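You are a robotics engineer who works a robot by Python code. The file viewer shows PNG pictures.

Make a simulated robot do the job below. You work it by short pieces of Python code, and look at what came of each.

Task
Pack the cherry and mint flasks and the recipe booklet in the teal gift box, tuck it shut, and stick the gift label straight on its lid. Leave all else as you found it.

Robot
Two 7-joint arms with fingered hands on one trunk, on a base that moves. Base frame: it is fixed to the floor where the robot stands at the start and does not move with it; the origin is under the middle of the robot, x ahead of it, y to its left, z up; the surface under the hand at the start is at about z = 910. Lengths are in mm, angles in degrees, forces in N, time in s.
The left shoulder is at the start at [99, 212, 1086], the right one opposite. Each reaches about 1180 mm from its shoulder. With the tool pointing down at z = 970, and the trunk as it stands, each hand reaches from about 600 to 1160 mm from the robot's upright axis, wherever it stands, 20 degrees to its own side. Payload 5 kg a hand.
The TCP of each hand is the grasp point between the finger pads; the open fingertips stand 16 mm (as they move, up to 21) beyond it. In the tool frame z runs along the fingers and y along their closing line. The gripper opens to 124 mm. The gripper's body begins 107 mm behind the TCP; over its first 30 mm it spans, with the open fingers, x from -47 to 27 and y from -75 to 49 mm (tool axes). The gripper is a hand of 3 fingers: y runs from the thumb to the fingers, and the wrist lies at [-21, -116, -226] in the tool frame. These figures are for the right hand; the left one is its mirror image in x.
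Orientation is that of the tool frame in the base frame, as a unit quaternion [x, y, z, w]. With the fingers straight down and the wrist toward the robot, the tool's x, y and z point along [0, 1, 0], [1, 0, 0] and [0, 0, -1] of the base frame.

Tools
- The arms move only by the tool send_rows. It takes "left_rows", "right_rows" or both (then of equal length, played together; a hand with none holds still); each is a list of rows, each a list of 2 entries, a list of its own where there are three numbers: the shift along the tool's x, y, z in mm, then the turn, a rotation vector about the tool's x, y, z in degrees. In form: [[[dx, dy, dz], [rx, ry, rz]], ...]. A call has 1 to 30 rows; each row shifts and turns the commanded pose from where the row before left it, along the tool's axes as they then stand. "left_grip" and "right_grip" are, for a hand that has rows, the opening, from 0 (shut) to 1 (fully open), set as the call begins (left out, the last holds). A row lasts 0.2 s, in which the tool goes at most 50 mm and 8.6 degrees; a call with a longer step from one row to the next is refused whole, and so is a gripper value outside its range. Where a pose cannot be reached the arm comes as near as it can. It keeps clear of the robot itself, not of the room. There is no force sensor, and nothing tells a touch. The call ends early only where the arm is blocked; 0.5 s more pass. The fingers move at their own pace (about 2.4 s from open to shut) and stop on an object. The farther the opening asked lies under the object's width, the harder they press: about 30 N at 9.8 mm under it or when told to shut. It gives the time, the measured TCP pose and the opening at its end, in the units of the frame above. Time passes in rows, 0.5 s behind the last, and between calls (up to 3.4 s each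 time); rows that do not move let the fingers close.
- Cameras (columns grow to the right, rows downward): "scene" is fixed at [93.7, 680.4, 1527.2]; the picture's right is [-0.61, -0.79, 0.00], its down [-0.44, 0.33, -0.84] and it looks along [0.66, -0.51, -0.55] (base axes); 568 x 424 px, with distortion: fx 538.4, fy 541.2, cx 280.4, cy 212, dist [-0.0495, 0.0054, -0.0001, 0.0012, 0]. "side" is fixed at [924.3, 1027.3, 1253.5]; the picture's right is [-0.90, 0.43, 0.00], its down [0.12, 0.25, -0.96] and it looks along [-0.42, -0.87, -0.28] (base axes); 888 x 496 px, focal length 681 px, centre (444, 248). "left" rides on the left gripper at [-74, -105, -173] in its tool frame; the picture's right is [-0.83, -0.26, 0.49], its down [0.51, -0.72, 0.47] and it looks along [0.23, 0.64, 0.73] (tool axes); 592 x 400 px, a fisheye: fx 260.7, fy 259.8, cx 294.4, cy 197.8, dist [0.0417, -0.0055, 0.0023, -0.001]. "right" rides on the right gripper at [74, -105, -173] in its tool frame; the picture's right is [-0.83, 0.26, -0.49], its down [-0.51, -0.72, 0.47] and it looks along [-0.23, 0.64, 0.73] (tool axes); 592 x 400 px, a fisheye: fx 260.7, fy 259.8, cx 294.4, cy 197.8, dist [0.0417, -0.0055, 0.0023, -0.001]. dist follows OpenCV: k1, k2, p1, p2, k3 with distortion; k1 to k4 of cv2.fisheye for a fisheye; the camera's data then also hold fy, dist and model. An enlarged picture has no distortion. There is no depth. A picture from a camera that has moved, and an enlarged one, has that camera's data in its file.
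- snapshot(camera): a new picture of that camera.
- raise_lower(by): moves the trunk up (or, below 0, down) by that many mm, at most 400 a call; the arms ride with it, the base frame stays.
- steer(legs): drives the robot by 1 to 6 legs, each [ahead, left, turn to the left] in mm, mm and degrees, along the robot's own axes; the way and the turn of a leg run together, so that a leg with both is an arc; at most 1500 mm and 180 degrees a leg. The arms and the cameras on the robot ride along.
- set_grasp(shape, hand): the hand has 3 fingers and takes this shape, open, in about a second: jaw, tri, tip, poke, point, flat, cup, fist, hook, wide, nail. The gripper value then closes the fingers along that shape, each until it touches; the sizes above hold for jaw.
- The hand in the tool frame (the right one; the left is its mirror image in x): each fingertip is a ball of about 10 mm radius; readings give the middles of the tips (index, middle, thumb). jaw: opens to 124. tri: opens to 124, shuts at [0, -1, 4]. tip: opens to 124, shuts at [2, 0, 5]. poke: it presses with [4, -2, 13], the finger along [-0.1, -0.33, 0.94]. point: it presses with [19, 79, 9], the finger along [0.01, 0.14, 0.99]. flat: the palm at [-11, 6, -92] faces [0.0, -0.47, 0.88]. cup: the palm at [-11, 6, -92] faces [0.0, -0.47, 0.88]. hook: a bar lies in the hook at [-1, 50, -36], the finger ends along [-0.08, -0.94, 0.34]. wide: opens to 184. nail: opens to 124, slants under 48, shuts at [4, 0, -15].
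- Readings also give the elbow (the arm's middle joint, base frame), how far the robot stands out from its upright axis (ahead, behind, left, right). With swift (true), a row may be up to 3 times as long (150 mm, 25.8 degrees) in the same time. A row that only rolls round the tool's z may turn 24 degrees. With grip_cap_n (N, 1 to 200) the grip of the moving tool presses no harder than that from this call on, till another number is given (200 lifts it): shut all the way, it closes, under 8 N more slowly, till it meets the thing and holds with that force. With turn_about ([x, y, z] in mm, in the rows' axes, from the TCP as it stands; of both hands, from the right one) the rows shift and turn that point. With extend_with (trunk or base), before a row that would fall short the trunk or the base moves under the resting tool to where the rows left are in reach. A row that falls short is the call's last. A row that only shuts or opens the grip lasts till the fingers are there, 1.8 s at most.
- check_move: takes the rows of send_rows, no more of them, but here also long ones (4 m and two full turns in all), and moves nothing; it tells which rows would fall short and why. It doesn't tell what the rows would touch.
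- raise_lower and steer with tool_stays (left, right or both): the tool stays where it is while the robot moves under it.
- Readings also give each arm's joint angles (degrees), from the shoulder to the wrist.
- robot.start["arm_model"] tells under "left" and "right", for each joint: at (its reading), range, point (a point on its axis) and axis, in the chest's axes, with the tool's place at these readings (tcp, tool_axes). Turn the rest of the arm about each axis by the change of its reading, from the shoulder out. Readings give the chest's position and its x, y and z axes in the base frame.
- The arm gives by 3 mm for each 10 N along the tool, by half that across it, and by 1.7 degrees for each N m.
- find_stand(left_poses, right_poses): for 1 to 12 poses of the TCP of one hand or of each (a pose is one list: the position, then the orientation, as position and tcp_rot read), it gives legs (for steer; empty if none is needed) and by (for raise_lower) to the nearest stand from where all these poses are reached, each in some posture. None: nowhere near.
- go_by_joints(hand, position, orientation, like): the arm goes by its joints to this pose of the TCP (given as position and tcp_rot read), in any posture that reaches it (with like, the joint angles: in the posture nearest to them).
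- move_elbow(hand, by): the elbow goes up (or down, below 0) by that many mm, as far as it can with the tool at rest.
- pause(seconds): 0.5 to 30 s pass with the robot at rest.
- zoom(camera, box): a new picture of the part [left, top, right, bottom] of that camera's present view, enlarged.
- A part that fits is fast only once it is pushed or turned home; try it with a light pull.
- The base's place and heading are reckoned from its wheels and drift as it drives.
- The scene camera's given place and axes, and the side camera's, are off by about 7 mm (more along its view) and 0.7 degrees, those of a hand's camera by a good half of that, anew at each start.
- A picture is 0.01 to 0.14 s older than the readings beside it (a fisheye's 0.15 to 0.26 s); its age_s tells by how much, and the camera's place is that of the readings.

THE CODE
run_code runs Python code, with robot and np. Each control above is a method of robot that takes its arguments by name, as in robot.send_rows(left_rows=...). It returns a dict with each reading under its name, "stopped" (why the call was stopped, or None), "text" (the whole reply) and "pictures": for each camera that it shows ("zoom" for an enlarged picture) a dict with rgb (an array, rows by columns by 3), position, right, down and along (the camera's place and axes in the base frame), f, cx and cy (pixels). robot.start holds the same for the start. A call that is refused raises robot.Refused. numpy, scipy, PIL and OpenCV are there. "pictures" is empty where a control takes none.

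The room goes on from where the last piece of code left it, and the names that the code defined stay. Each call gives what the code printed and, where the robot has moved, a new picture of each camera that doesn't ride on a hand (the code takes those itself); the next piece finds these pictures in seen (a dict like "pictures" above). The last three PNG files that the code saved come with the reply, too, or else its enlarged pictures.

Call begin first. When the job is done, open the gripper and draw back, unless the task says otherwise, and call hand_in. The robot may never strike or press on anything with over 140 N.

Request:
begin()

```text
The code runs in /workdir/runs/start0.
time: 0.0
left_position: [530.3, 611.5, 1098.1]
left_tcp_rot: [0.707, 0.707, 0.0, 0.0]
left_grip_width: 123.7
left_shape: jaw
left_fingertips: [[-8.4, 70.8, 4.5], [16.1, 70.5, 4.3], [0.2, -71.8, 2.7]]
left_joint angles: [35.2, 75.7, 47.5, 111.8, 82.6, -102.1, 11.3]
left_elbow: [120.6, 684.1, 992.4]
right_position: [686.9, 100.6, 1145.7]
right_tcp_rot: [0.708, 0.706, 0.0, 0.0]
right_grip_width: 123.8
right_shape: jaw
right_fingertips: [[9.3, 70.1, 3.9], [-16.2, 71.0, 5.0], [-0.2, -71.3, 1.7]]
right_joint angles: [131.8, 14.9, -59.9, 104.2, 62.9, -115.2, 74.9]
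right_elbow: [562.5, -302.4, 1149.7]
trunk travel left (down, up): [-275.0, 288.0]
robot x, y, heading: [1.5, -1.4, -0.1]
stands out: [782.0, 297.0, 757.0, 386.0]
chest position: [82.7, -0.2, 1098.9]
chest axes: [[0.8074, 0.0, -0.59], [0.0, 1.0, 0.0], [0.59, 0.0, 0.8074]]
at 0 s; pictures: scene, side
```

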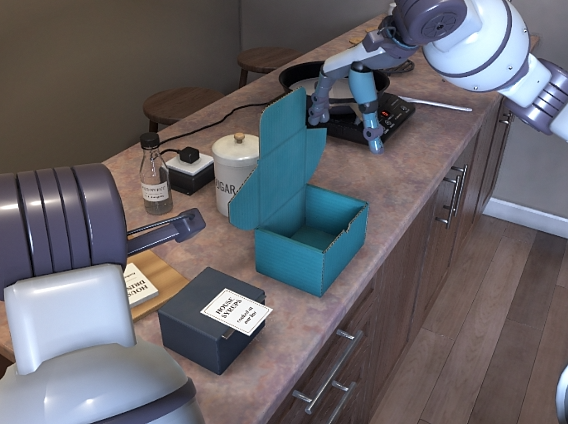

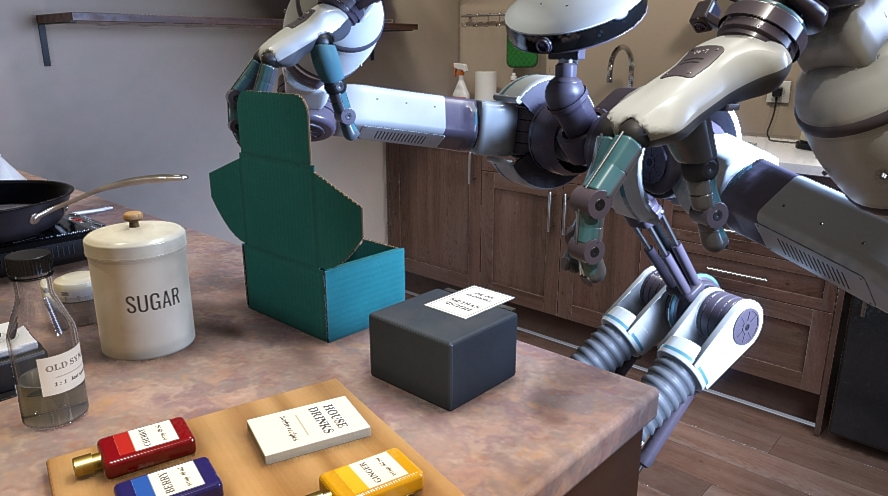

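```python
from PIL import Image
import json
print(robot.start.keys())
print(robot.start['arm_model'])
def save(p,name,scale=1):
    im=Image.fromarray(p['rgb'])
    if scale!=1: im=im.resize((int(im.width*scale),int(im.height*scale)),Image.LANCZOS)
    im.save(name)
L=robot.snapshot(camera='left');R=robot.snapshot(camera='right')
print(L['text'])
print({k:v for k,v in L['pictures']['left'].items() if k!='rgb'})
save(L['pictures']['left'],'l.png',2);save(R['pictures']['right'],'r.png',2)
```

```text
dict_keys(['stopped', 'text', 'time', 'left_position', 'left_tcp_rot', 'left_grip_width', 'left_shape', 'left_fingertips', 'left_joint angles', 'left_elbow', 'right_position', 'right_tcp_rot', 'right_grip_width', 'right_shape', 'right_fingertips', 'right_joint angles', 'right_elbow', 'trunk travel left (down, up)', 'robot x, y, heading', 'stands out', 'chest position', 'chest axes', 'pictures', 'arm_model'])
{'left': {'at': [35.21, 75.69, 47.48, 111.83, 82.59, -102.09, 11.28], 'range': [[-66.0, 170.0], [-23.0, 147.0], [-147.0, 147.0], [2.0, 144.0], [-164.0, 164.0], [-115.0, 115.0], [-172.0, 172.0]], 'point': [[20.0, 127.9, 0.0], [20.0, 211.7, 0.0], [40.5, 350.8, -29.0], [93.2, 681.8, -61.7], [110.8, 689.5, 82.9], [134.0, 632.1, 376.7], [186.6, 632.1, 360.8]], 'axis': [[0.0, -1.0, 0.0], [0.817, 0.0, 0.5766], [-0.1425, -0.969, 0.202], [0.9798, -0.167, -0.1101], [-0.0773, 0.1912, -0.9785], [-0.0566, -0.9807, -0.1872], [-0.9571, 0.0, 0.2897]], 'slides': [False, False, False, False, False, False, False], 'tcp': [360.5, 610.8, 263.0], 'tool_axes': [[0.0, 1.0, 0.0], [0.8074, 0.0, 0.5901], [0.5901, 0.0, -0.8074]]}, 'right': {'at': [131.76, 14.95, -59.93, 104.15, 62.94, -115.17, 74.9], 'range': [[-66.0, 170.0], [-23.0, 147.0], [-147.0, 147.0], [2.0, 144.0], [-164.0, 164.0], [-115.0, 115.0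], [-172.0, 172.0]], 'point': [[20.0, -128.0, 0.0], [20.0, -211.7, 0.0], [123.4, -248.8, 92.4], [358.8, -305.1, 326.6], [334.6, -183.3, 402.9], [233.0, 79.1, 507.8], [285.6, 79.1, 491.9]], 'axis': [[0.0, -1.0, 0.0], [0.666, 0.0, -0.7459], [0.7207, -0.258, 0.6435], [-0.6728, -0.4841, 0.5594], [-0.3383, 0.8738, 0.3492], [0.2798, -0.2609, 0.9239], [0.9571, -0.0003, -0.2899]], 'slides': [False, False, False, False, False, False, False], 'tcp': [459.5, 100.4, 394.0], 'tool_axes': [[0.0003, 1.0, 0.0003], [0.8075, -0.0004, 0.5899], [0.5899, 0.0, -0.8075]]}}
taken
{'position': array([ 423.8,  537. , 1271.3]), 'right': array([-0.2601, -0.8305, -0.4925]), 'down': array([-0.7222,  0.5059, -0.4717]), 'along': array([ 0.641 ,  0.2329, -0.7314]), 'f': 260.7, 'cx': 294.4, 'cy': 197.8, 'fy': 259.8, 'dist': array([ 0.0417, -0.0055,  0.0023, -0.001 ]), 'model': 'fisheye', 'age_s': 0.195}
at 0 s; pictures: l.png, r.png
```

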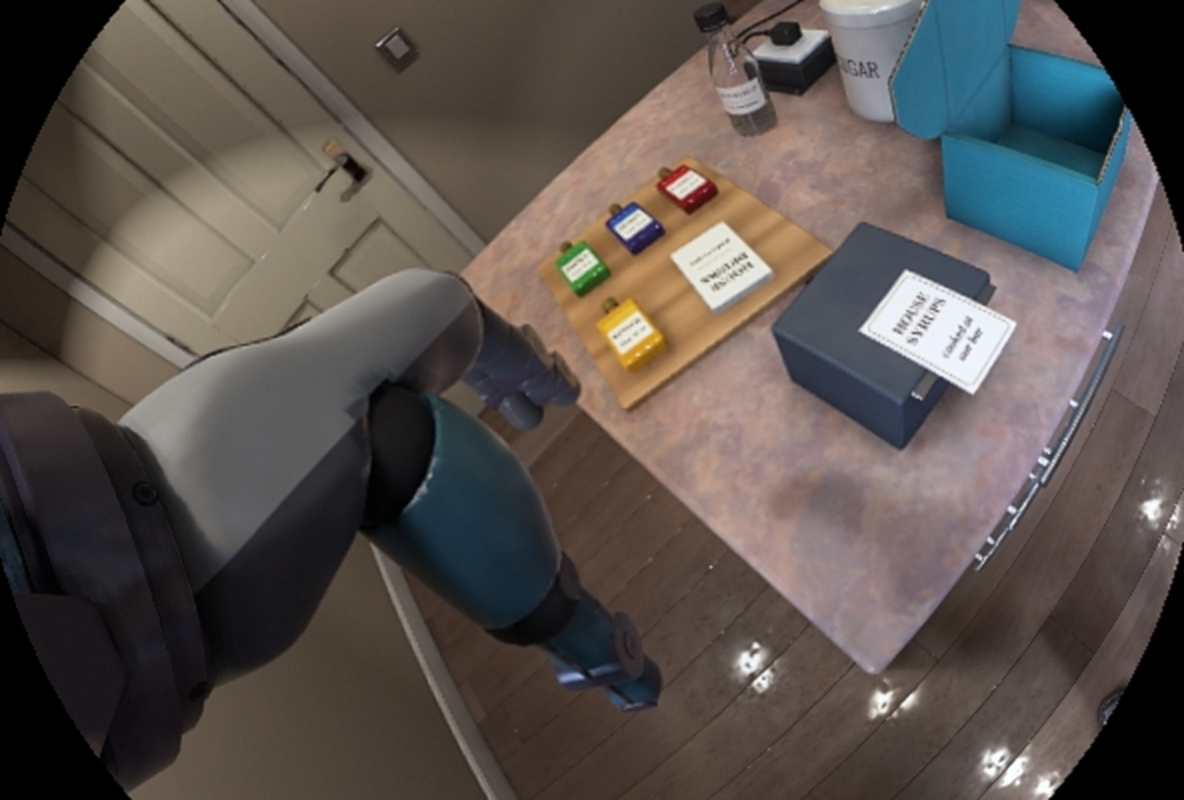

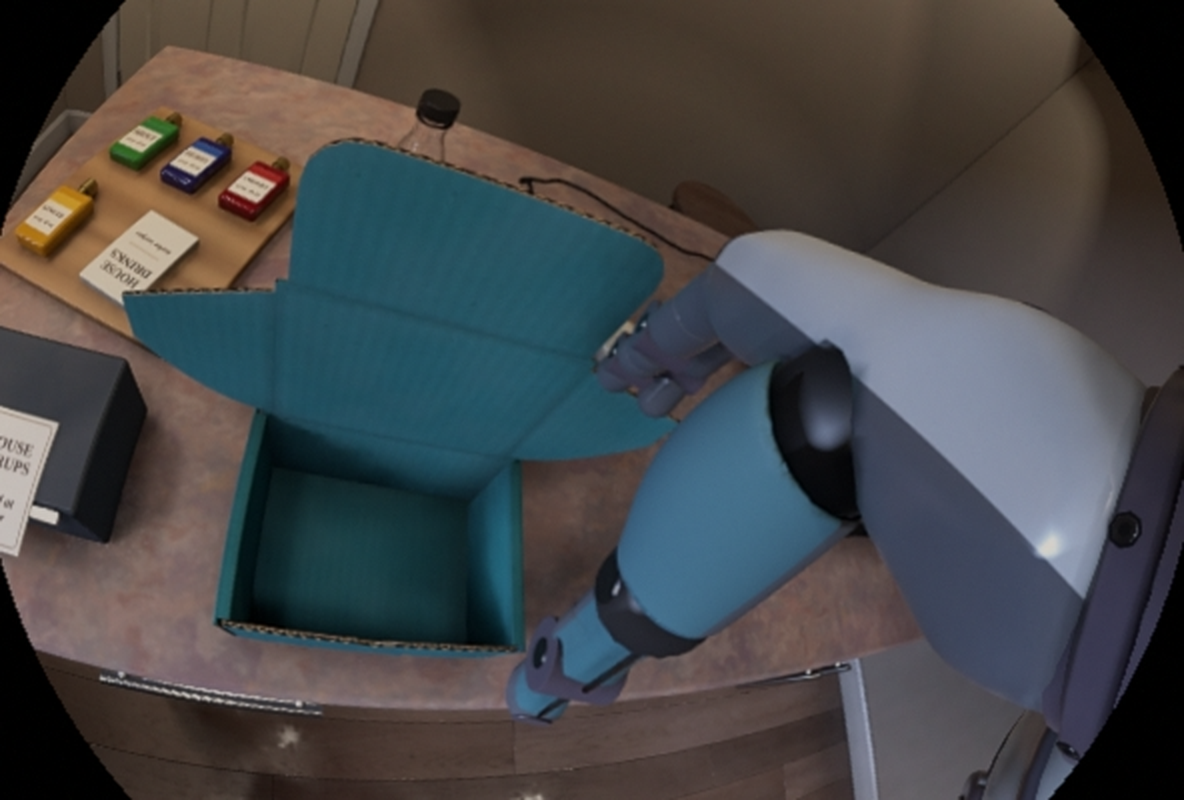

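```python
def zoom(cam,box,name=None,scale=1):
    z=robot.zoom(camera=cam,box=box)
    p=z['pictures']['zoom']
    if name: save(p,name,scale)
    return p
z1=zoom('scene',[200,70,400,310],'a.png')
z2=zoom('side',[180,70,440,360],'b.png')
z3=zoom('side',[350,260,540,420],'c.png')
print(z1['rgb'].shape,{k:v for k,v in z1.items() if k!='rgb'})
print({k:v for k,v in robot.start['pictures']['scene'].items() if k!='rgb'})
print({k:v for k,v in robot.start['pictures']['side'].items() if k!='rgb'})
```

```text
(421, 568, 3) {'position': array([  93.7,  680.4, 1527.2]), 'right': array([-0.6078, -0.7941,  0.    ]), 'down': array([-0.4357,  0.3335, -0.836 ]), 'along': array([ 0.6639, -0.5081, -0.5487]), 'f': 945.5, 'cx': 249.4, 'cy': 249.3, 'age_s': 0.087}
{'position': array([  93.7,  680.4, 1527.2]), 'right': array([-0.6078, -0.7941,  0.    ]), 'down': array([-0.4357,  0.3335, -0.836 ]), 'along': array([ 0.6639, -0.5081, -0.5487]), 'f': 538.4, 'cx': 280.4, 'cy': 212.0, 'fy': 541.2, 'dist': array([-0.0495,  0.0054, -0.0001,  0.0012,  0.    ]), 'model': 'radial', 'age_s': 0.087}
{'position': array([ 924.3, 1027.3, 1253.5]), 'right': array([-0.9011,  0.4336,  0.    ]), 'down': array([ 0.1193,  0.248 , -0.9614]), 'along': array([-0.4168, -0.8663, -0.2752]), 'f': 681.4, 'cx': 444.0, 'cy': 248.0, 'age_s': 0.1}
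at 0 s; pictures: a.png, b.png, c.png
```

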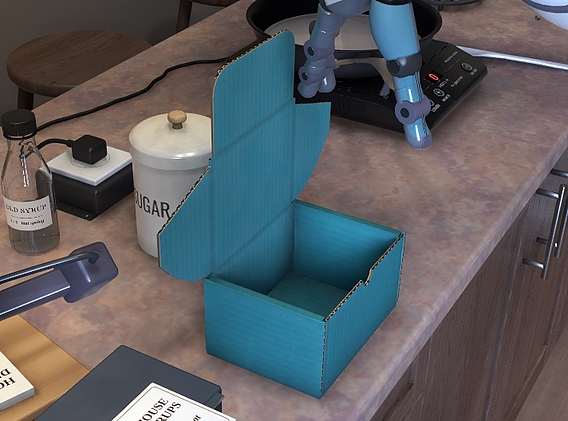

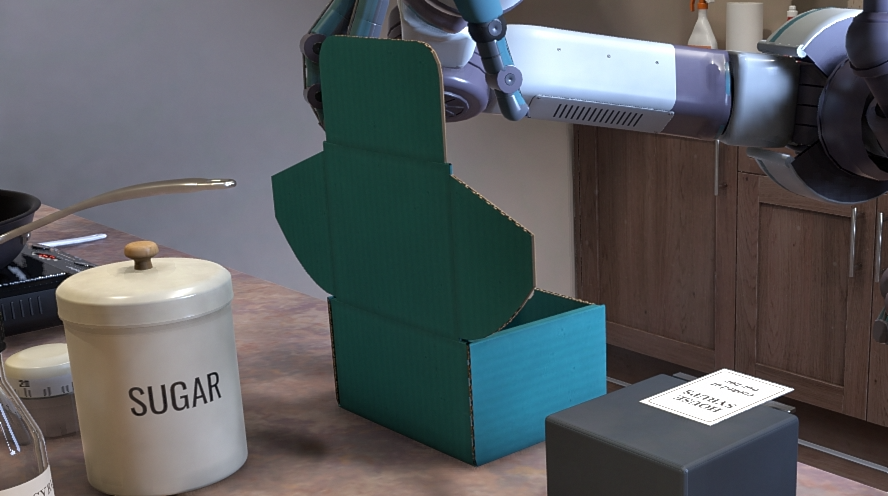

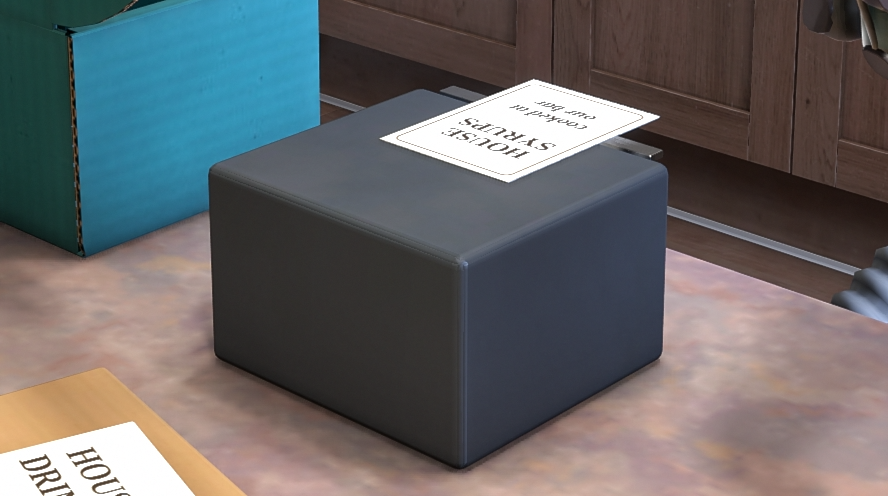

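```python
import cv2
from scipy.spatial.transform import Rotation as Rot
np.set_printoptions(precision=1,suppress=True,linewidth=150)
def ray(p,u,v):
    f=p['f'];fy=p.get('fy',f)
    K=np.array([[f,0,p['cx']],[0,fy,p['cy']],[0,0,1.]])
    m=p.get('model')
    pt=np.array([[[u,v]]],float)
    if m=='fisheye':
        xd=(u-p['cx'])/f;yd=(v-p['cy'])/fy
        td=np.hypot(xd,yd);k=p['dist'];t=td
        for _ in range(20):
            t=td/(1+k[0]*t**2+k[1]*t**4+k[2]*t**6+k[3]*t**8)
        s=np.sin(t)/max(td,1e-9)
        c=np.array([xd*s,yd*s,np.cos(t)])
    elif m=='radial':
        x,y=cv2.undistortPoints(pt,K,np.array(p['dist']))[0,0];c=np.array([x,y,1])
    else:
        c=np.array([(u-p['cx'])/f,(v-p['cy'])/fy,1])
    d=c[0]*np.array(p['right'])+c[1]*np.array(p['down'])+c[2]*np.array(p['along'])
    return np.array(p['position'],float),d/np.linalg.norm(d)
def proj(p,X):
    X=np.atleast_2d(np.array(X,float))-np.array(p['position'])
    c=np.stack([X@p['right'],X@p['down'],X@p['along']],1)
    f=p['f'];fy=p.get('fy',f);m=p.get('model')
    if m=='fisheye':
        r=np.hypot(c[:,0],c[:,1]);t=np.arctan2(r,c[:,2]);k=p['dist']
        td=t*(1+k[0]*t**2+k[1]*t**4+k[2]*t**6+k[3]*t**8)
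        x=c[:,0]/r*td;y=c[:,1]/r*td
    else:
        x=c[:,0]/c[:,2];y=c[:,1]/c[:,2]
        if m=='radial':
            k1,k2,p1,p2,k3=p['dist'];r2=x*x+y*y;s=1+k1*r2+k2*r2**2+k3*r2**3
            x,y=x*s+2*p1*x*y+p2*(r2+2*x*x),y*s+p1*(r2+2*y*y)+2*p2*x*y
    return np.stack([x*f+p['cx'],y*fy+p['cy']],1)
def onz(p,u,v,z):
    o,d=ray(p,u,v);return o+d*(z-o[2])/d[2]
def tri(*obs):
    A=np.zeros((3,3));b=np.zeros(3);rs=[]
    for p,u,v in obs:
        o,d=ray(p,u,v);M=np.eye(3)-np.outer(d,d);A+=M;b+=M@o;rs.append((o,M))
    X=np.linalg.solve(A,b)
    return X,np.array([np.linalg.norm(M@(X-o)) for o,M in rs])
pl=L['pictures']['left'];pr=R['pictures']['right']
S0=robot.start['pictures']['scene'];D0=robot.start['pictures']['side']
print('back-left bottom',tri((z1,207,353),(z2,476,464),(pl,947/2,215/2)))
print('back-left top',tri((z1,204,279),(z2,470,340),(pl,942/2,137/2),(pr,257/2,410/2)))
print('front-left top',tri((z1,326,320),(z2,605,306),(pr,217/2,622/2)))
print('front-left bottom',tri((z1,320,398),(pl,1077/2,270/2)))
print('front-right top',tri((z1,404,234),(pr,524/2,648/2)))
print('back-right top',tri((z1,295,200),(z2,329,297),(pr,520/2,460/2)))
print('lid left top',tri((z1,211,159),(z2,449,164),(pr,277/2,280/2)))
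print('lid right top',tri((z1,296,97),(z2,325,142)))
print('left flap tip',tri((z1,158,236),(z2,533,234),(pr,124/2,294/2)))
print('right flap tip',tri((z1,331,102),(z2,272,176)))
print('label corners')
print(tri((z3,380,139),(pl,906/2,270/2),(S0,226,289)))
print(tri((z3,508,182),(pl,861/2,329/2),(S0,200,311)))
print(tri((z3,659,116),(pl,973/2,392/2),(S0,249,335)))
print(tri((z3,534,79),(pl,1016/2,322/2),(S0,272,309)))
```

```text
back-left bottom (array([712.9, 265. , 907. ]), array([5.6, 4.3, 9.5]))
back-left top (array([ 709.2,  271.5, 1002.5]), array([ 8.3,  8.6, 10.4,  5.6]))
front-left top (array([ 588.4,  220.7, 1006.4]), array([5.3, 7.2, 7.5]))
front-left bottom (array([589.9, 219.8, 907.1]), array([7.2, 7.2]))
front-right top (array([ 648.6,   58.5, 1008.6]), array([1.8, 1.8]))
back-right top (array([ 778. ,   99.9, 1001.5]), array([5.3, 5.4, 6.7]))
lid left top (array([ 714. ,  257.9, 1130.3]), array([7.3, 7.9, 8.7]))
lid right top (array([ 776.2,   97.9, 1126. ]), array([0.1, 0.1]))
left flap tip (array([ 682.6,  333.9, 1094.8]), array([5.1, 7.5, 7.8]))
right flap tip (array([ 808.1,   19.6, 1088.7]), array([1.3, 1.3]))
label corners
(array([632.6, 377.1, 981.2]), array([3.7, 9.6, 6.5]))
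(array([610.8, 433.9, 983.5]), array([2.4, 8.8, 7.1]))
(array([531.7, 403.7, 983.9]), array([3.3, 8.7, 6. ]))
(array([553.9, 347.7, 983. ]), array([3.9, 9.2, 5.7]))
at 0 s; pictures: none, as the robot has not moved
```

```python
z4=zoom('left',[255,65,425,210],'a.png',1.5)
z5=zoom('right',[50,60,350,340],'b.png',1.5)
z6=zoom('left',[375,100,525,235],'c.png',1.5)
print({k:v for k,v in z4.items() if k!='rgb'},z4['rgb'].shape)
```

```text
{'position': array([ 423.8,  537. , 1271.3]), 'right': array([-0.3, -0.8, -0.5]), 'down': array([-0.7,  0.5, -0.5]), 'along': array([ 0.6,  0.2, -0.7]), 'f': 781.8, 'cx': 128.9, 'cy': 512.1, 'age_s': 0.195} (592, 592, 3)
at 0 s; pictures: a.png, b.png, c.png
```

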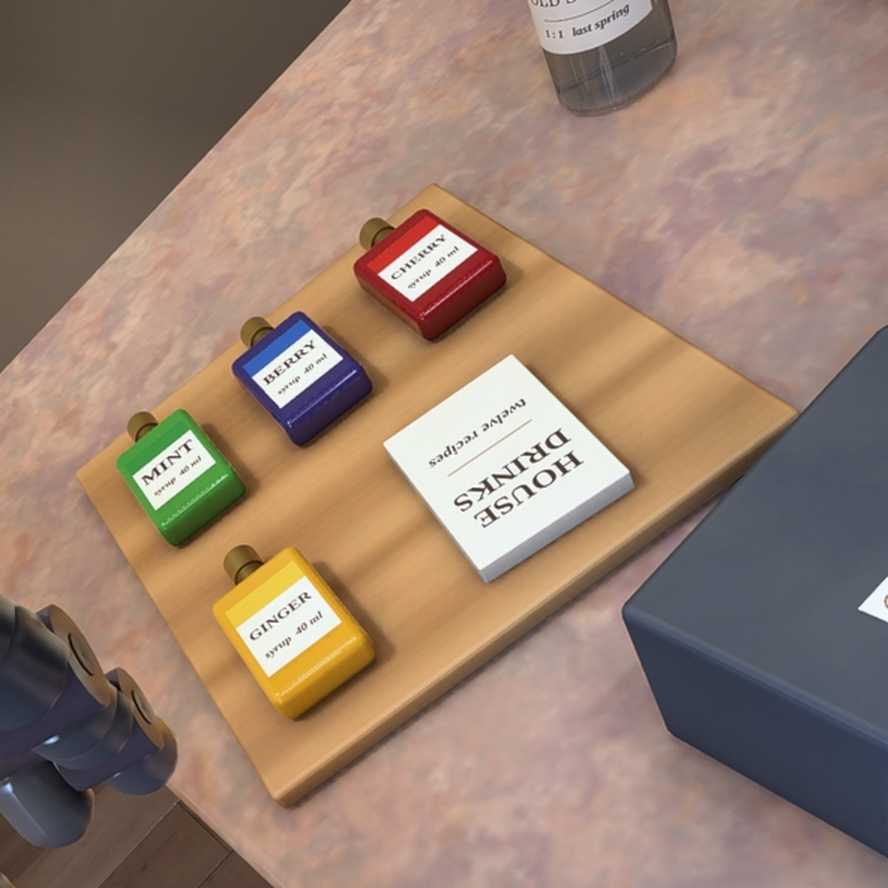

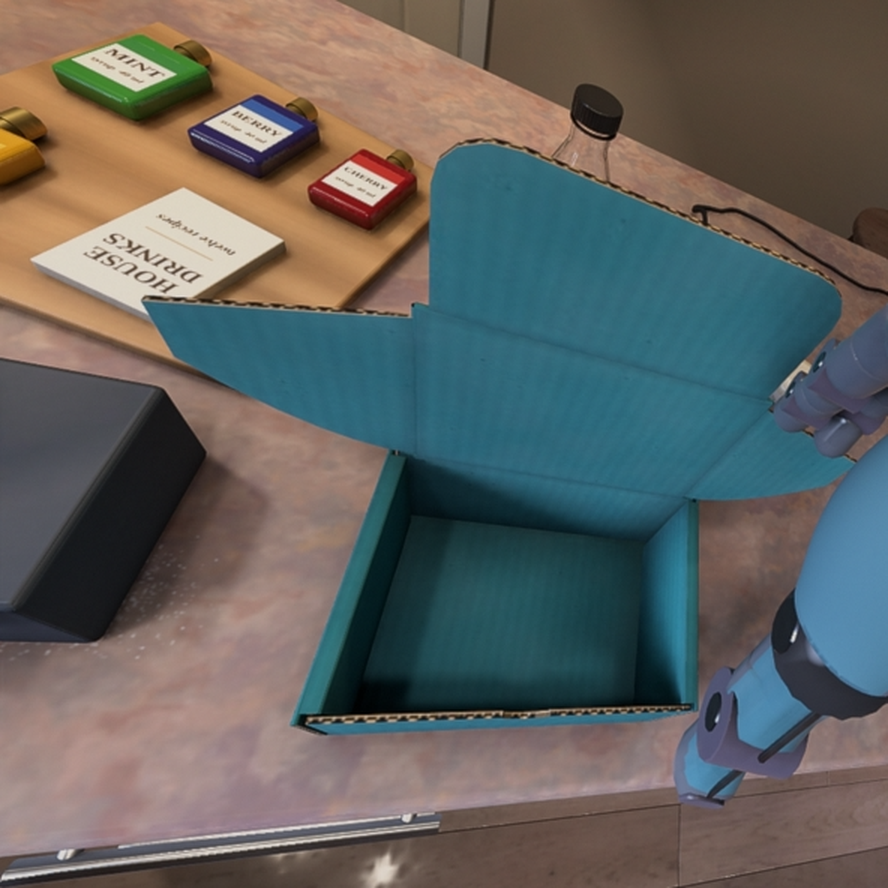

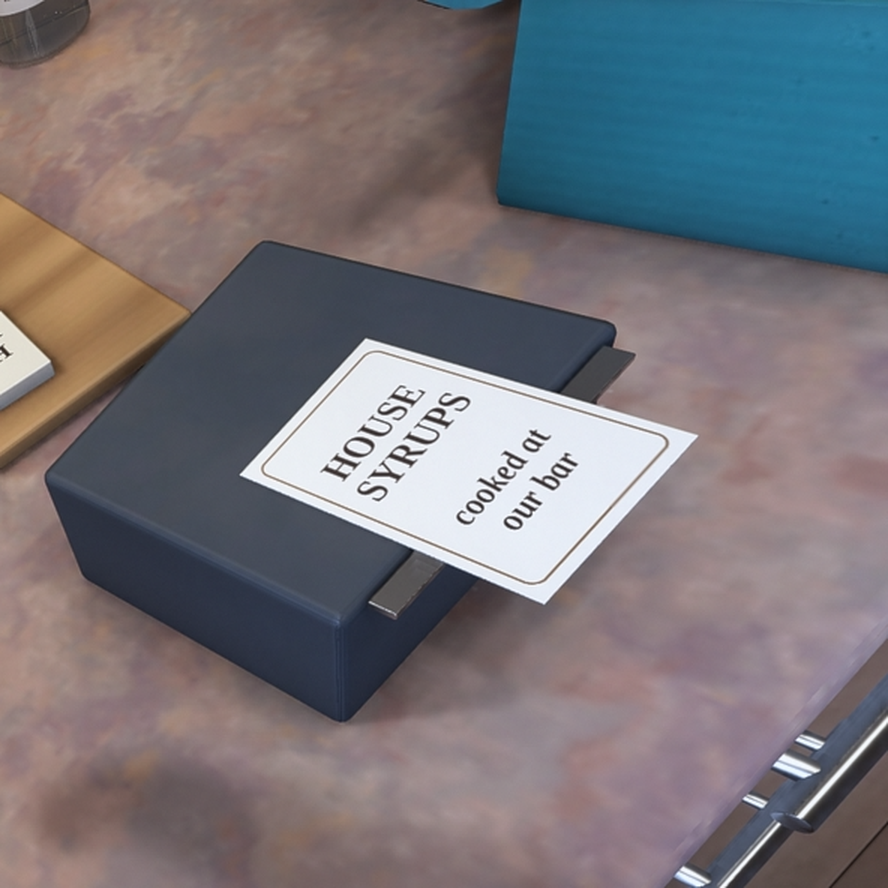

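```python
ST={k:v for k,v in robot.start.items() if k not in('pictures',)}
def upd(r):
    for k,v in r.items():
        if k not in('pictures',): ST[k]=v
    return r
def pose(h):
    return np.array(ST[h+'_position'],float),Rot.from_quat(ST[h+'_tcp_rot']).as_matrix()
def mkrows(p0,R0,p1,R1,n):
    rv=Rot.from_matrix(R0.T@R1).as_rotvec();rows=[]
    Rc=R0.copy();dp=(np.array(p1,float)-p0)/n
    for i in range(n):
        rows.append([[float(x) for x in Rc.T@dp],[float(x) for x in np.degrees(rv/n)]])
        Rc=Rc@Rot.from_rotvec(rv/n).as_matrix()
    return rows
def nsteps(p0,R0,p1,R1,step,astep):
    a=np.degrees(np.linalg.norm(Rot.from_matrix(R0.T@R1).as_rotvec()))
    return max(1,int(np.ceil(np.linalg.norm(np.array(p1)-p0)/step)),int(np.ceil(a/astep)))
def pathrows(p0,R0,wps,step=35,astep=7):
    rows=[]
    for p1,R1 in wps:
        p1=np.array(p1,float)
        rows+=mkrows(p0,R0,p1,R1,nsteps(p0,R0,p1,R1,step,astep));p0,R0=p1,R1
    return rows
CMD={}
def cmdpose(h):
    return CMD.get(h) or pose(h)
def rep(h,tp=None,tR=None):
    p,Rm=pose(h);s=f"{h} p={p} w={ST[h+'_grip_width']} j={np.array(ST[h+'_joint angles'])} elb={np.array(ST[h+'_elbow'])}"
    if tp is not None: s+=f" err={p-tp} aerr={np.degrees(Rot.from_matrix(Rm@tR.T).as_rotvec())}"
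    print(s)
def go(h,wps,grip=None,step=35,astep=7,quiet=False,usecmd=True,**kw):
    p0,R0=cmdpose(h) if usecmd else pose(h)
    rows=pathrows(p0,R0,wps,step,astep)
    for i in range(0,len(rows),30):
        a={h+'_rows':rows[i:i+30]}
        if grip is not None and i==0: a[h+'_grip']=grip
        r=upd(robot.send_rows(**a,**kw))
        if r['stopped']:
            print('STOPPED',r['stopped']);print(r['text']);CMD.pop(h,None);rep(h,np.array(wps[-1][0],float),wps[-1][1]);return r
    CMD[h]=(np.array(wps[-1][0],float),wps[-1][1])
    if not quiet: rep(h,*CMD[h])
    return r
def chk(h,wps):
    p0,R0=cmdpose(h)
    rows=pathrows(p0,R0,wps,2000,170)
    r=robot.check_move(**{h+'_rows':rows});print(r['text']);return r
def Rz(a): return Rot.from_euler('z',a,degrees=True).as_matrix()
def Ry(a): return Rot.from_euler('y',a,degrees=True).as_matrix()
def Rx(a): return Rot.from_euler('x',a,degrees=True).as_matrix()
RD=np.array([[0,1,0],[1,0,0],[0,0,-1.]]).T
s=1/1.5
for n,a,b in [('book A',(513,355),(286,250)),('book B',(384,443),(184,187)),('book C',(479,572),(31,259))]:
    print(n,tri((z4,a[0]*s,a[1]*s),(z5,b[0]*s,b[1]*s)))
for n,a in [('cherry',(430,262)),('mint',(178,470)),('berry',(302,368)),('ginger',(290,623))]:
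    print(n,onz(z4,a[0]*s,a[1]*s,942))
for a in [(434,184),(76,474),(281,800),(797,410)]: print(onz(z4,a[0]*s,a[1]*s,922))
for a in [(875/2,672/2),(1100/2,340/2),(465/2,272/2)]: print('counter',onz(pl,*a,910))
print('sugar',tri((z1,177,117),(z2,141,248)))
print('bottle',tri((z1,17,118),(D0,28,258),(pr,438/2,98/2)))
print('pan handle',tri((D0,186,177),(S0,470,109)))
```

```text
book A (array([835.3, 452.1, 924.1]), array([1.6, 1.6]))
book B (array([831.9, 517.2, 929.9]), array([5., 5.]))
book C (array([736.7, 514.3, 930.3]), array([3.7, 3.7]))
cherry [896.4 456.6 942. ]
mint [874.5 599.7 942. ]
berry [885.3 528.1 942. ]
ginger [751. 584. 942.]
[977.6 426.2 922. ]
[949.3 654.2 922. ]
[693.  619.5 922. ]
[726.1 392.  922. ]
counter [424.2 538.6 910. ]
counter [527.5 267.2 910. ]
counter [1068.8  765.3  910. ]
sugar (array([ 915.2,  154.4, 1067.8]), array([0.3, 0.3]))
bottle (array([1004. ,  318.1, 1076.4]), array([11.2,  7. ,  9.3]))
pan handle (array([ 801.2, -455.2, 1009. ]), array([1.3, 1.3]))
at 0 s; pictures: none, as the robot has not moved
```

```python
VIEWS=[]
def snap(h):
    r=robot.snapshot(camera=h);p=r['pictures'][h];p['cam']=h
    if h in('left','right'): p['tool']=pose(h)
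    return p
def zat(h,X,hw,base=None,hh=None):
    base=base or snap(h)
    u,v=proj(base,X)[0];H,W=base['rgb'].shape[:2];hh=hh or hw
    b=[int(max(0,u-hw)),int(max(0,v-hh)),int(min(W,u+hw)),int(min(H,v+hh))]
    if b[2]-b[0]<20 or b[3]-b[1]<20: return None
    p=robot.zoom(camera=h,box=b)['pictures']['zoom'];p['cam']=h
    if h in('left','right'): p['tool']=pose(h)
    return p
LAB=np.array([582,390,983.]);BOOK=np.array([785,485,932.]);FL=np.array([885,528,940.]);BOXC=np.array([680,160,980.])
def collect(h,targets):
    b=snap(h);out=[]
    for X,hw in targets:
        try: p=zat(h,X,hw,b)
        except robot.Refused as e: print(e);p=None
        if p is not None: out.append(p)
    VIEWS.append((h,b,out));return b,out
b,o=collect('left',[(LAB,55),(BOOK,45),(FL,55),(BOXC,70)])
b,o=collect('right',[(LAB,55),(BOOK,45),(FL,55),(BOXC,90)])
for c in('scene','side'):
    collect(c,[(LAB,50),(BOOK,70),(FL,80),(BOXC,90)])
wp=[([640,620,1120],Rz(-30)@RD)]
chk('left',wp)
go('left',wp)
b,o=collect('left',[(LAB,55),(BOOK,55),(FL,65),(BOXC,70)])
save(b,'a.png',1.5);save(o[0],'b.png');save(o[1],'c.png')
```

```text
every row is in reach
left fingertips at the last pose, as now bent (base frame): [[696.0, 576.0, 1116.0], [708.0, 598.0, 1115.0], [576.0, 655.0, 1118.0]]
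left p=[ 637.2  618.6 1119.2] w=123.9 j=[ 28.3  98.3  30.8  88.7 114.4 -79.5 -24.9] elb=[ 139.1  681.2 1168.1] err=[-2.8 -1.4 -0.8] aerr=[-0.   0.3  0. ]
at 2 s; pictures: scene, side, a.png, b.png, c.png
```

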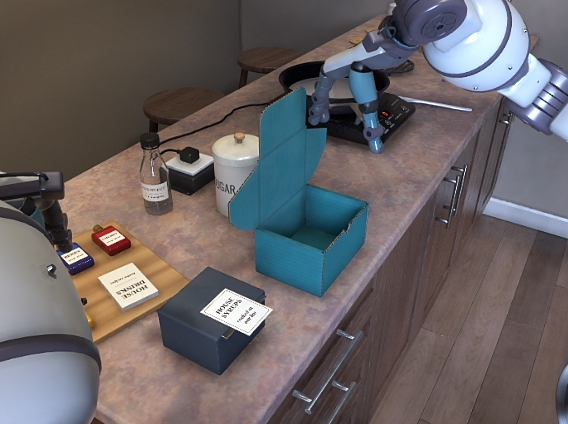

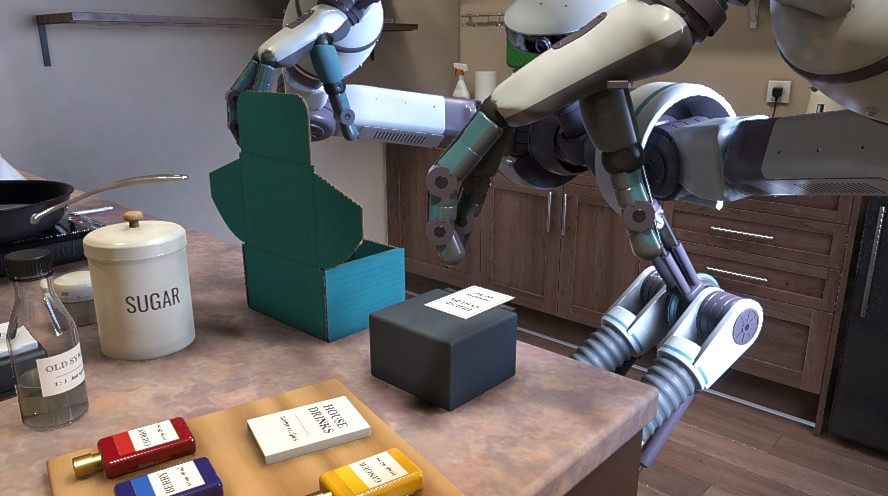

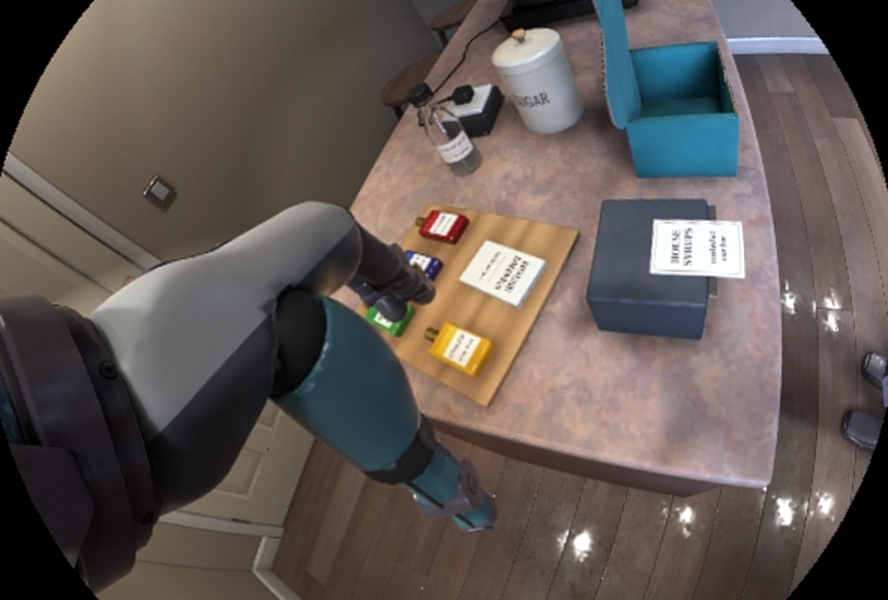

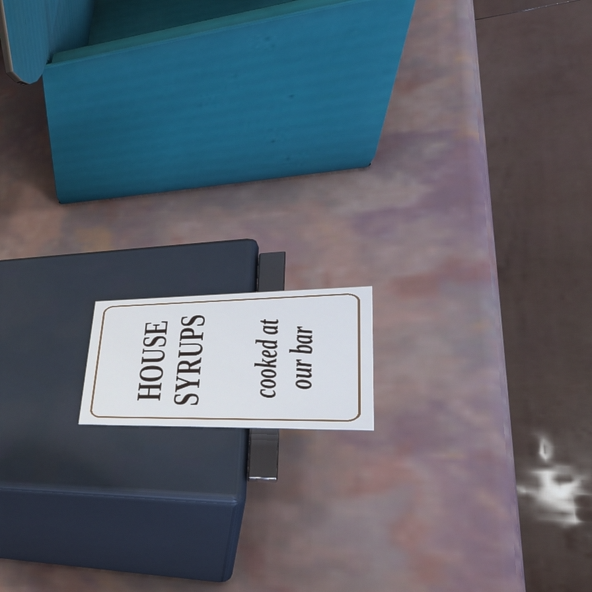

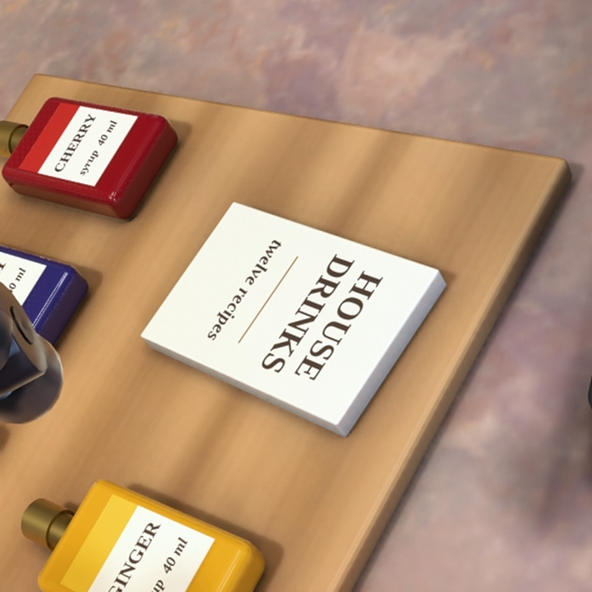

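```python
T=[(LAB,55),(BOOK,55),(FL,65),(BOXC,70)]
for wp in [[([760,560,1100],Rz(10)@RD)],[([640,520,1130],Rz(35)@RD)],[([560,500,1120],Rz(0)@Ry(-15)@RD)]]:
    r=chk('left',wp)
    go('left',wp)
    upd(robot.pause(seconds=0.6));rep('left')
    b,o=collect('left',T)
    save(b,f'v{len(VIEWS)}.png',1.5)
```

```text
every row is in reach
left fingertips at the last pose, as now bent (base frame): [[830.0, 563.0, 1096.0], [827.0, 588.0, 1095.0], [688.0, 547.0, 1098.0]]
left p=[ 756.6  561.3 1098.6] w=123.9 j=[ 17.4 116.5  25.   93.   98.9 -58.6  27.8] elb=[ 203.1  633.8 1292.3] err=[-3.4  1.3 -1.4] aerr=[-0.1 -0.3 -0.2]
left p=[ 757.1  559.8 1099.6] w=123.9 j=[ 17.4 116.5  25.   93.   98.9 -58.6  27.8] elb=[ 203.1  633.8 1292.3]
every row is in reach
left fingertips at the last pose, as now bent (base frame): [[702.0, 553.0, 1126.0], [688.0, 574.0, 1125.0], [580.0, 478.0, 1128.0]]
left p=[ 640.8  518.5 1129.1] w=123.9 j=[ 38.  114.9  15.5 112.7  86.6 -77.7  64.3] elb=[ 125.8  641.  1297.2] err=[ 0.8 -1.5 -0.9] aerr=[-0.1 -0.2 -0. ]
left p=[ 640.7  518.4 1129.2] w=123.9 j=[ 37.8 115.   15.6 112.6  86.8 -77.7  64.1] elb=[ 127.1  640.  1297.9]
every row is in reach
left fingertips at the last pose, as now bent (base frame): [[628.0, 490.0, 1134.0], [629.0, 515.0, 1134.0], [490.0, 499.0, 1099.0]]
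left p=[ 559.7  499.1 1120.3] w=123.9 j=[  57.2   66.4   31.6  126.9   72.7 -100.9   22.8] elb=[188.2 657.2 935.6] err=[-0.3 -0.9  0.3] aerr=[ 0.2 -0.   0. ]
left p=[ 559.7  499.3 1120.8] w=123.9 j=[  57.3   66.4   31.7  126.8   72.9 -100.9   22.9] elb=[188.2 657.2 935.6]
at 9 s; pictures: scene, side, v6.png, v7.png, v8.png
```

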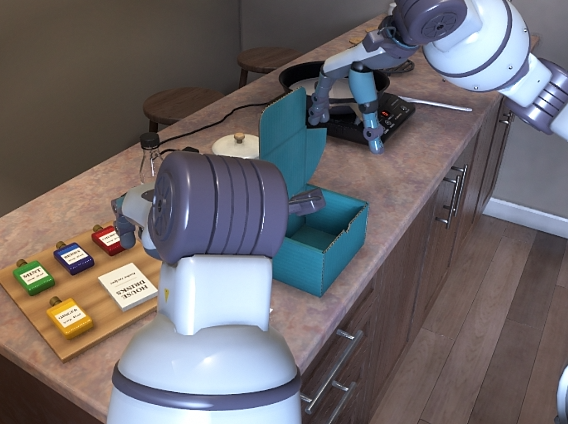

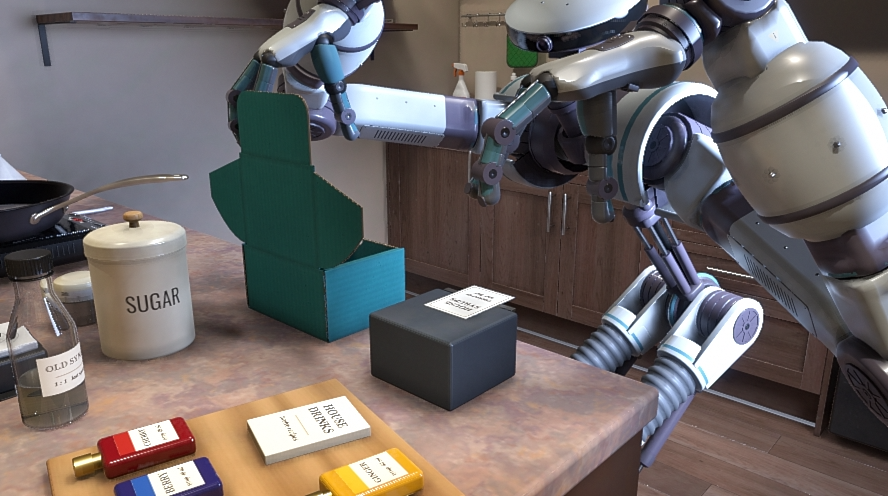

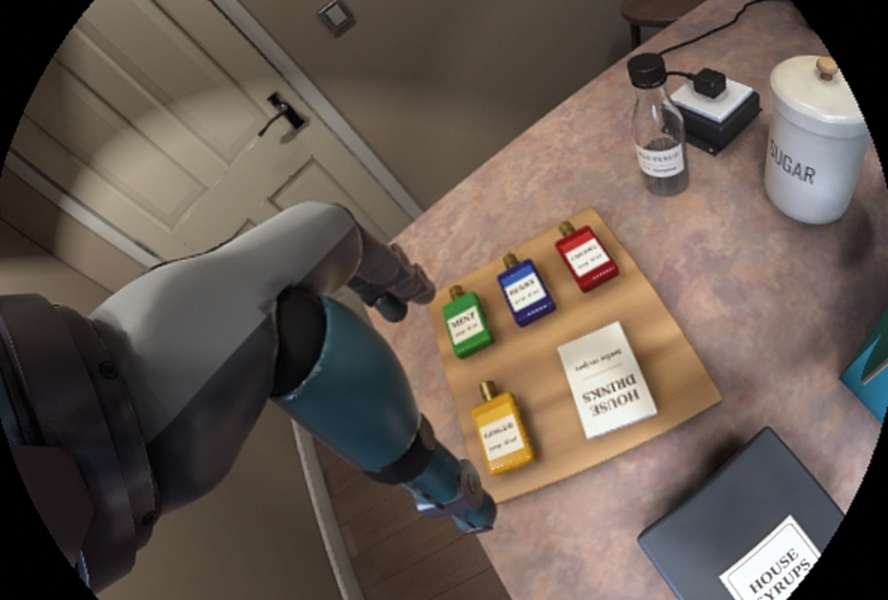

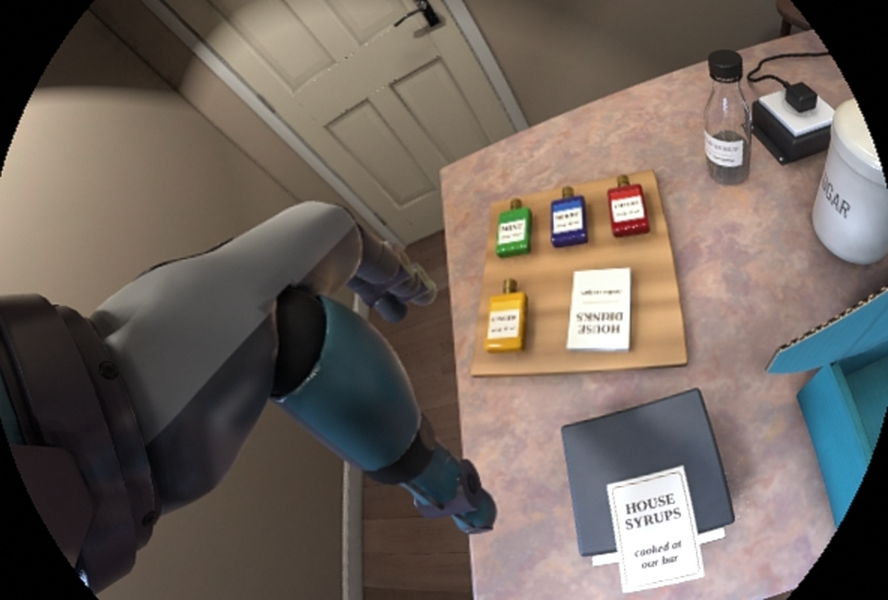

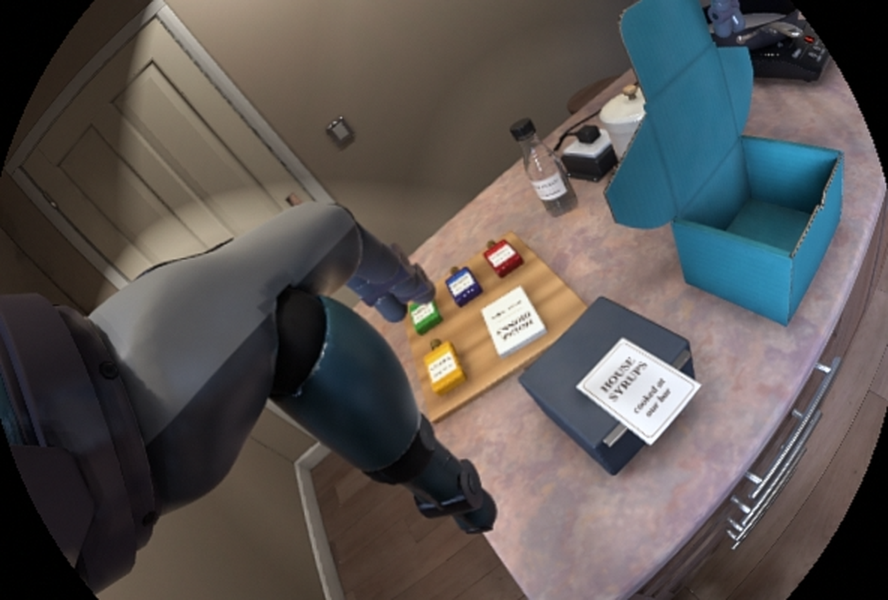

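```python
T=[(LAB,55),(BOOK,45),(FL,50),(BOXC,90)]
for wp in [[([580,100,1150],Ry(-15)@RD)],[([560,160,1170],Rz(25)@Ry(-20)@RD)],[([600,-40,1130],Rz(25)@Ry(-15)@RD)]]:
    r=chk('right',wp)
    if 'every row is in reach' not in r['text']: break
    go('right',wp)
    upd(robot.pause(seconds=0.6));rep('right')
    b,o=collect('right',T)
    save(b,f'v{len(VIEWS)}.png',1.5)
```

```text
every row is in reach
right fingertips at the last pose, as now bent (base frame): [[649.0, 108.0, 1165.0], [651.0, 83.0, 1164.0], [511.0, 99.0, 1130.0]]
right p=[ 580.2   99.1 1149.9] w=123.7 j=[ 152.5   21.4  -78.1  124.6   70.9 -104.7   98.4] elb=[ 505.8 -353.2 1295.6] err=[ 0.2 -0.9 -0.1] aerr=[ 0.3 -0.1  0. ]
right p=[ 578.9   99.7 1148.8] w=123.7 j=[ 152.4   21.4  -77.9  124.5   71.1 -104.7   98.4] elb=[ 508.7 -355.8 1294. ]
every row is in reach
right fingertips at the last pose, as now bent (base frame): [[617.0, 196.0, 1191.0], [629.0, 174.0, 1190.0], [499.0, 130.0, 1144.0]]
right p=[ 560.2  157.8 1169.8] w=123.7 j=[149.   22.5 -73.5 126.6  65.6 -88.6  81.1] elb=[ 514.7 -361.3 1275.1] err=[ 0.2 -2.2 -0.2] aerr=[-0.3 -0.1  0.2]
right p=[ 559.8  158.  1169. ] w=123.7 j=[148.9  22.6 -73.5 126.6  65.5 -88.5  81.2] elb=[ 515.  -363.4 1275.1]
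every row is in reach
right fingertips at the last pose, as now bent (base frame): [[659.0, -3.0, 1145.0], [671.0, -25.0, 1144.0], [538.0, -70.0, 1109.0]]
right p=[ 600.8  -40.8 1128.2] w=123.7 j=[143.3  49.6 -71.1 133.1  74.2 -79.9  62.4] elb=[ 420.6 -552.5 1185.6] err=[ 0.8 -0.8 -1.8] aerr=[-0.1 -0.2 -0.1]
right p=[ 600.9  -40.5 1128.1] w=123.7 j=[143.3  49.6 -71.1 133.1  74.2 -79.9  62.4] elb=[ 417.3 -555.6 1186.8]
at 15 s; pictures: scene, side, v9.png, v10.png, v11.png
```

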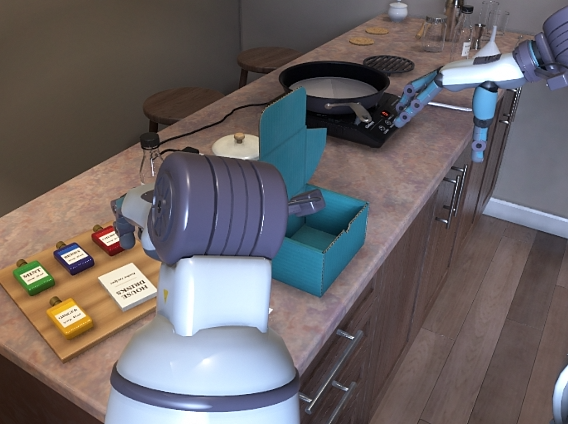

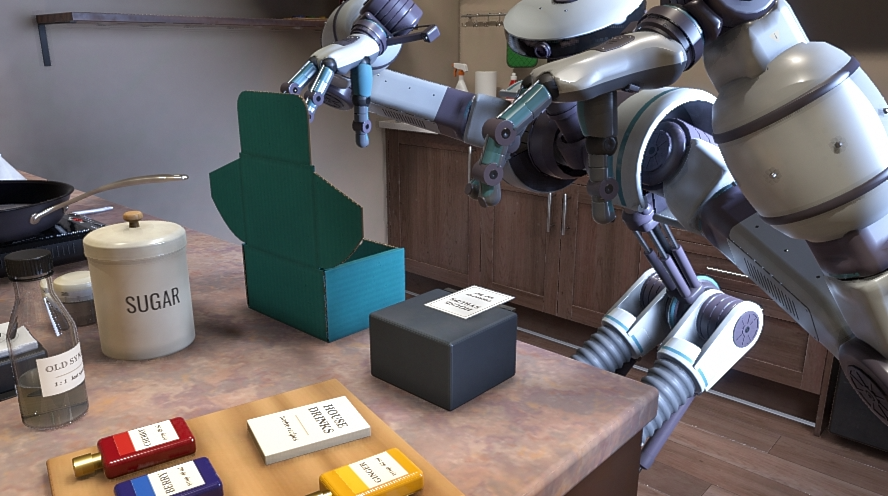

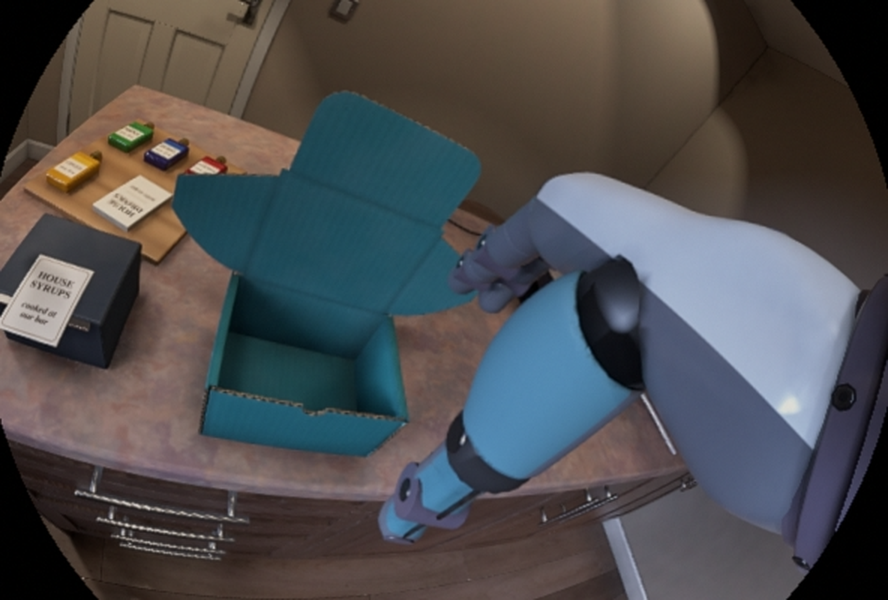

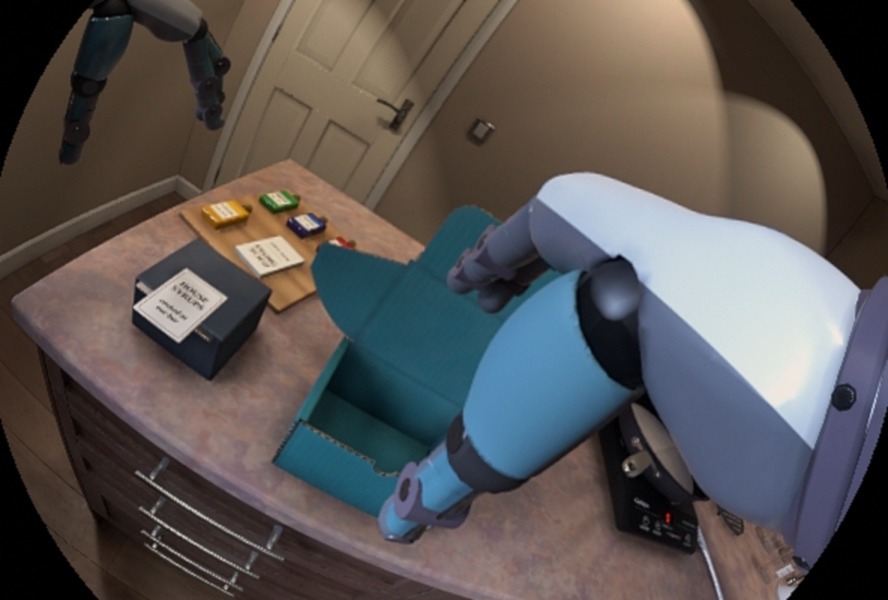

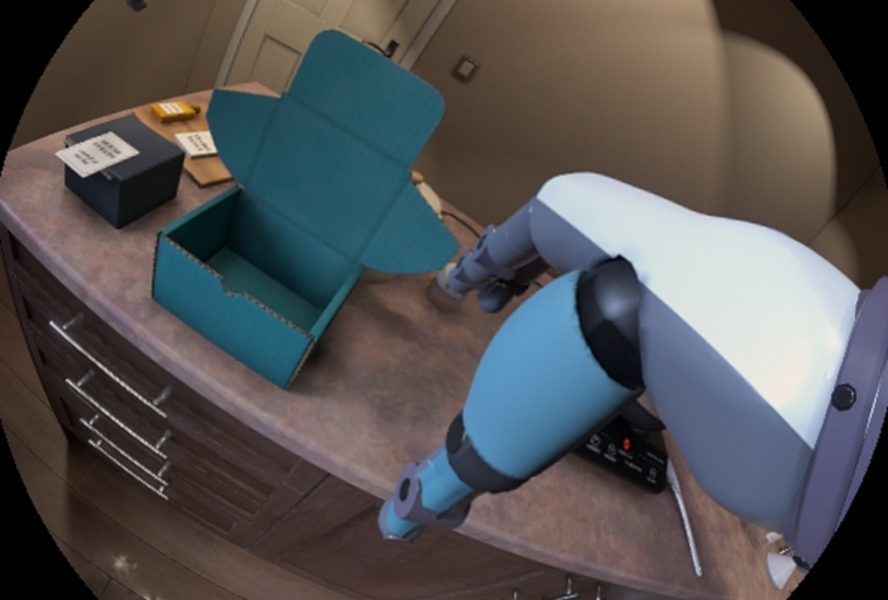

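```python
from scipy.optimize import least_squares
def ortho(p,c,half,res,ex=np.array([0,-1.,0]),ey=np.array([-1.,0,0]),gray=False):
    hx,hy=(half,half) if np.isscalar(half) else half
    gx,gy=np.meshgrid(np.arange(-hx,hx+1e-6,res),np.arange(-hy,hy+1e-6,res))
    X=np.array(c,float)+gx[...,None]*ex+gy[...,None]*ey
    uv=proj(p,X.reshape(-1,3)).reshape(*gx.shape,2).astype(np.float32)
    im=cv2.remap(p['rgb'],uv[...,0],uv[...,1],cv2.INTER_CUBIC,borderMode=cv2.BORDER_CONSTANT)
    H,W=p['rgb'].shape[:2]
    ok=(uv[...,0]>=0)&(uv[...,0]<W-1)&(uv[...,1]>=0)&(uv[...,1]<H-1)
    if gray: im=cv2.cvtColor(im,cv2.COLOR_RGB2GRAY)
    return im,ok
ref=VIEWS[6][2]
a,_=ortho(ref[0],LAB,70,0.25);b_,_=ortho(ref[1],[800,520,932],150,0.5);c_,_=ortho(ref[2],[830,530,942],150,0.5)
Image.fromarray(np.hstack([a[:560,:560],b_[:560],c_[:560]])).save('a.png')
for i,(h,b,o) in enumerate(VIEWS): print(i,h,len(o),b['position'])
```

```text
0 left 4 [ 423.8  537.  1271.3]
1 right 4 [ 582.5  174.2 1318.9]
2 scene 4 [  93.7  680.4 1527.2]
3 side 4 [ 924.3 1027.3 1253.5]
4 left 4 [ 510.3  608.1 1292.1]
5 left 3 [ 665.7  470.9 1272.6]
6 left 4 [ 595.8  399.2 1302. ]
7 left 4 [ 411.8  426.1 1260.2]
8 right 4 [ 433.1  172.6 1289.4]
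9 right 4 [ 384.   157.5 1296. ]
10 right 4 [ 437.2  -35.9 1267.7]
at 15 s; pictures: a.png
```

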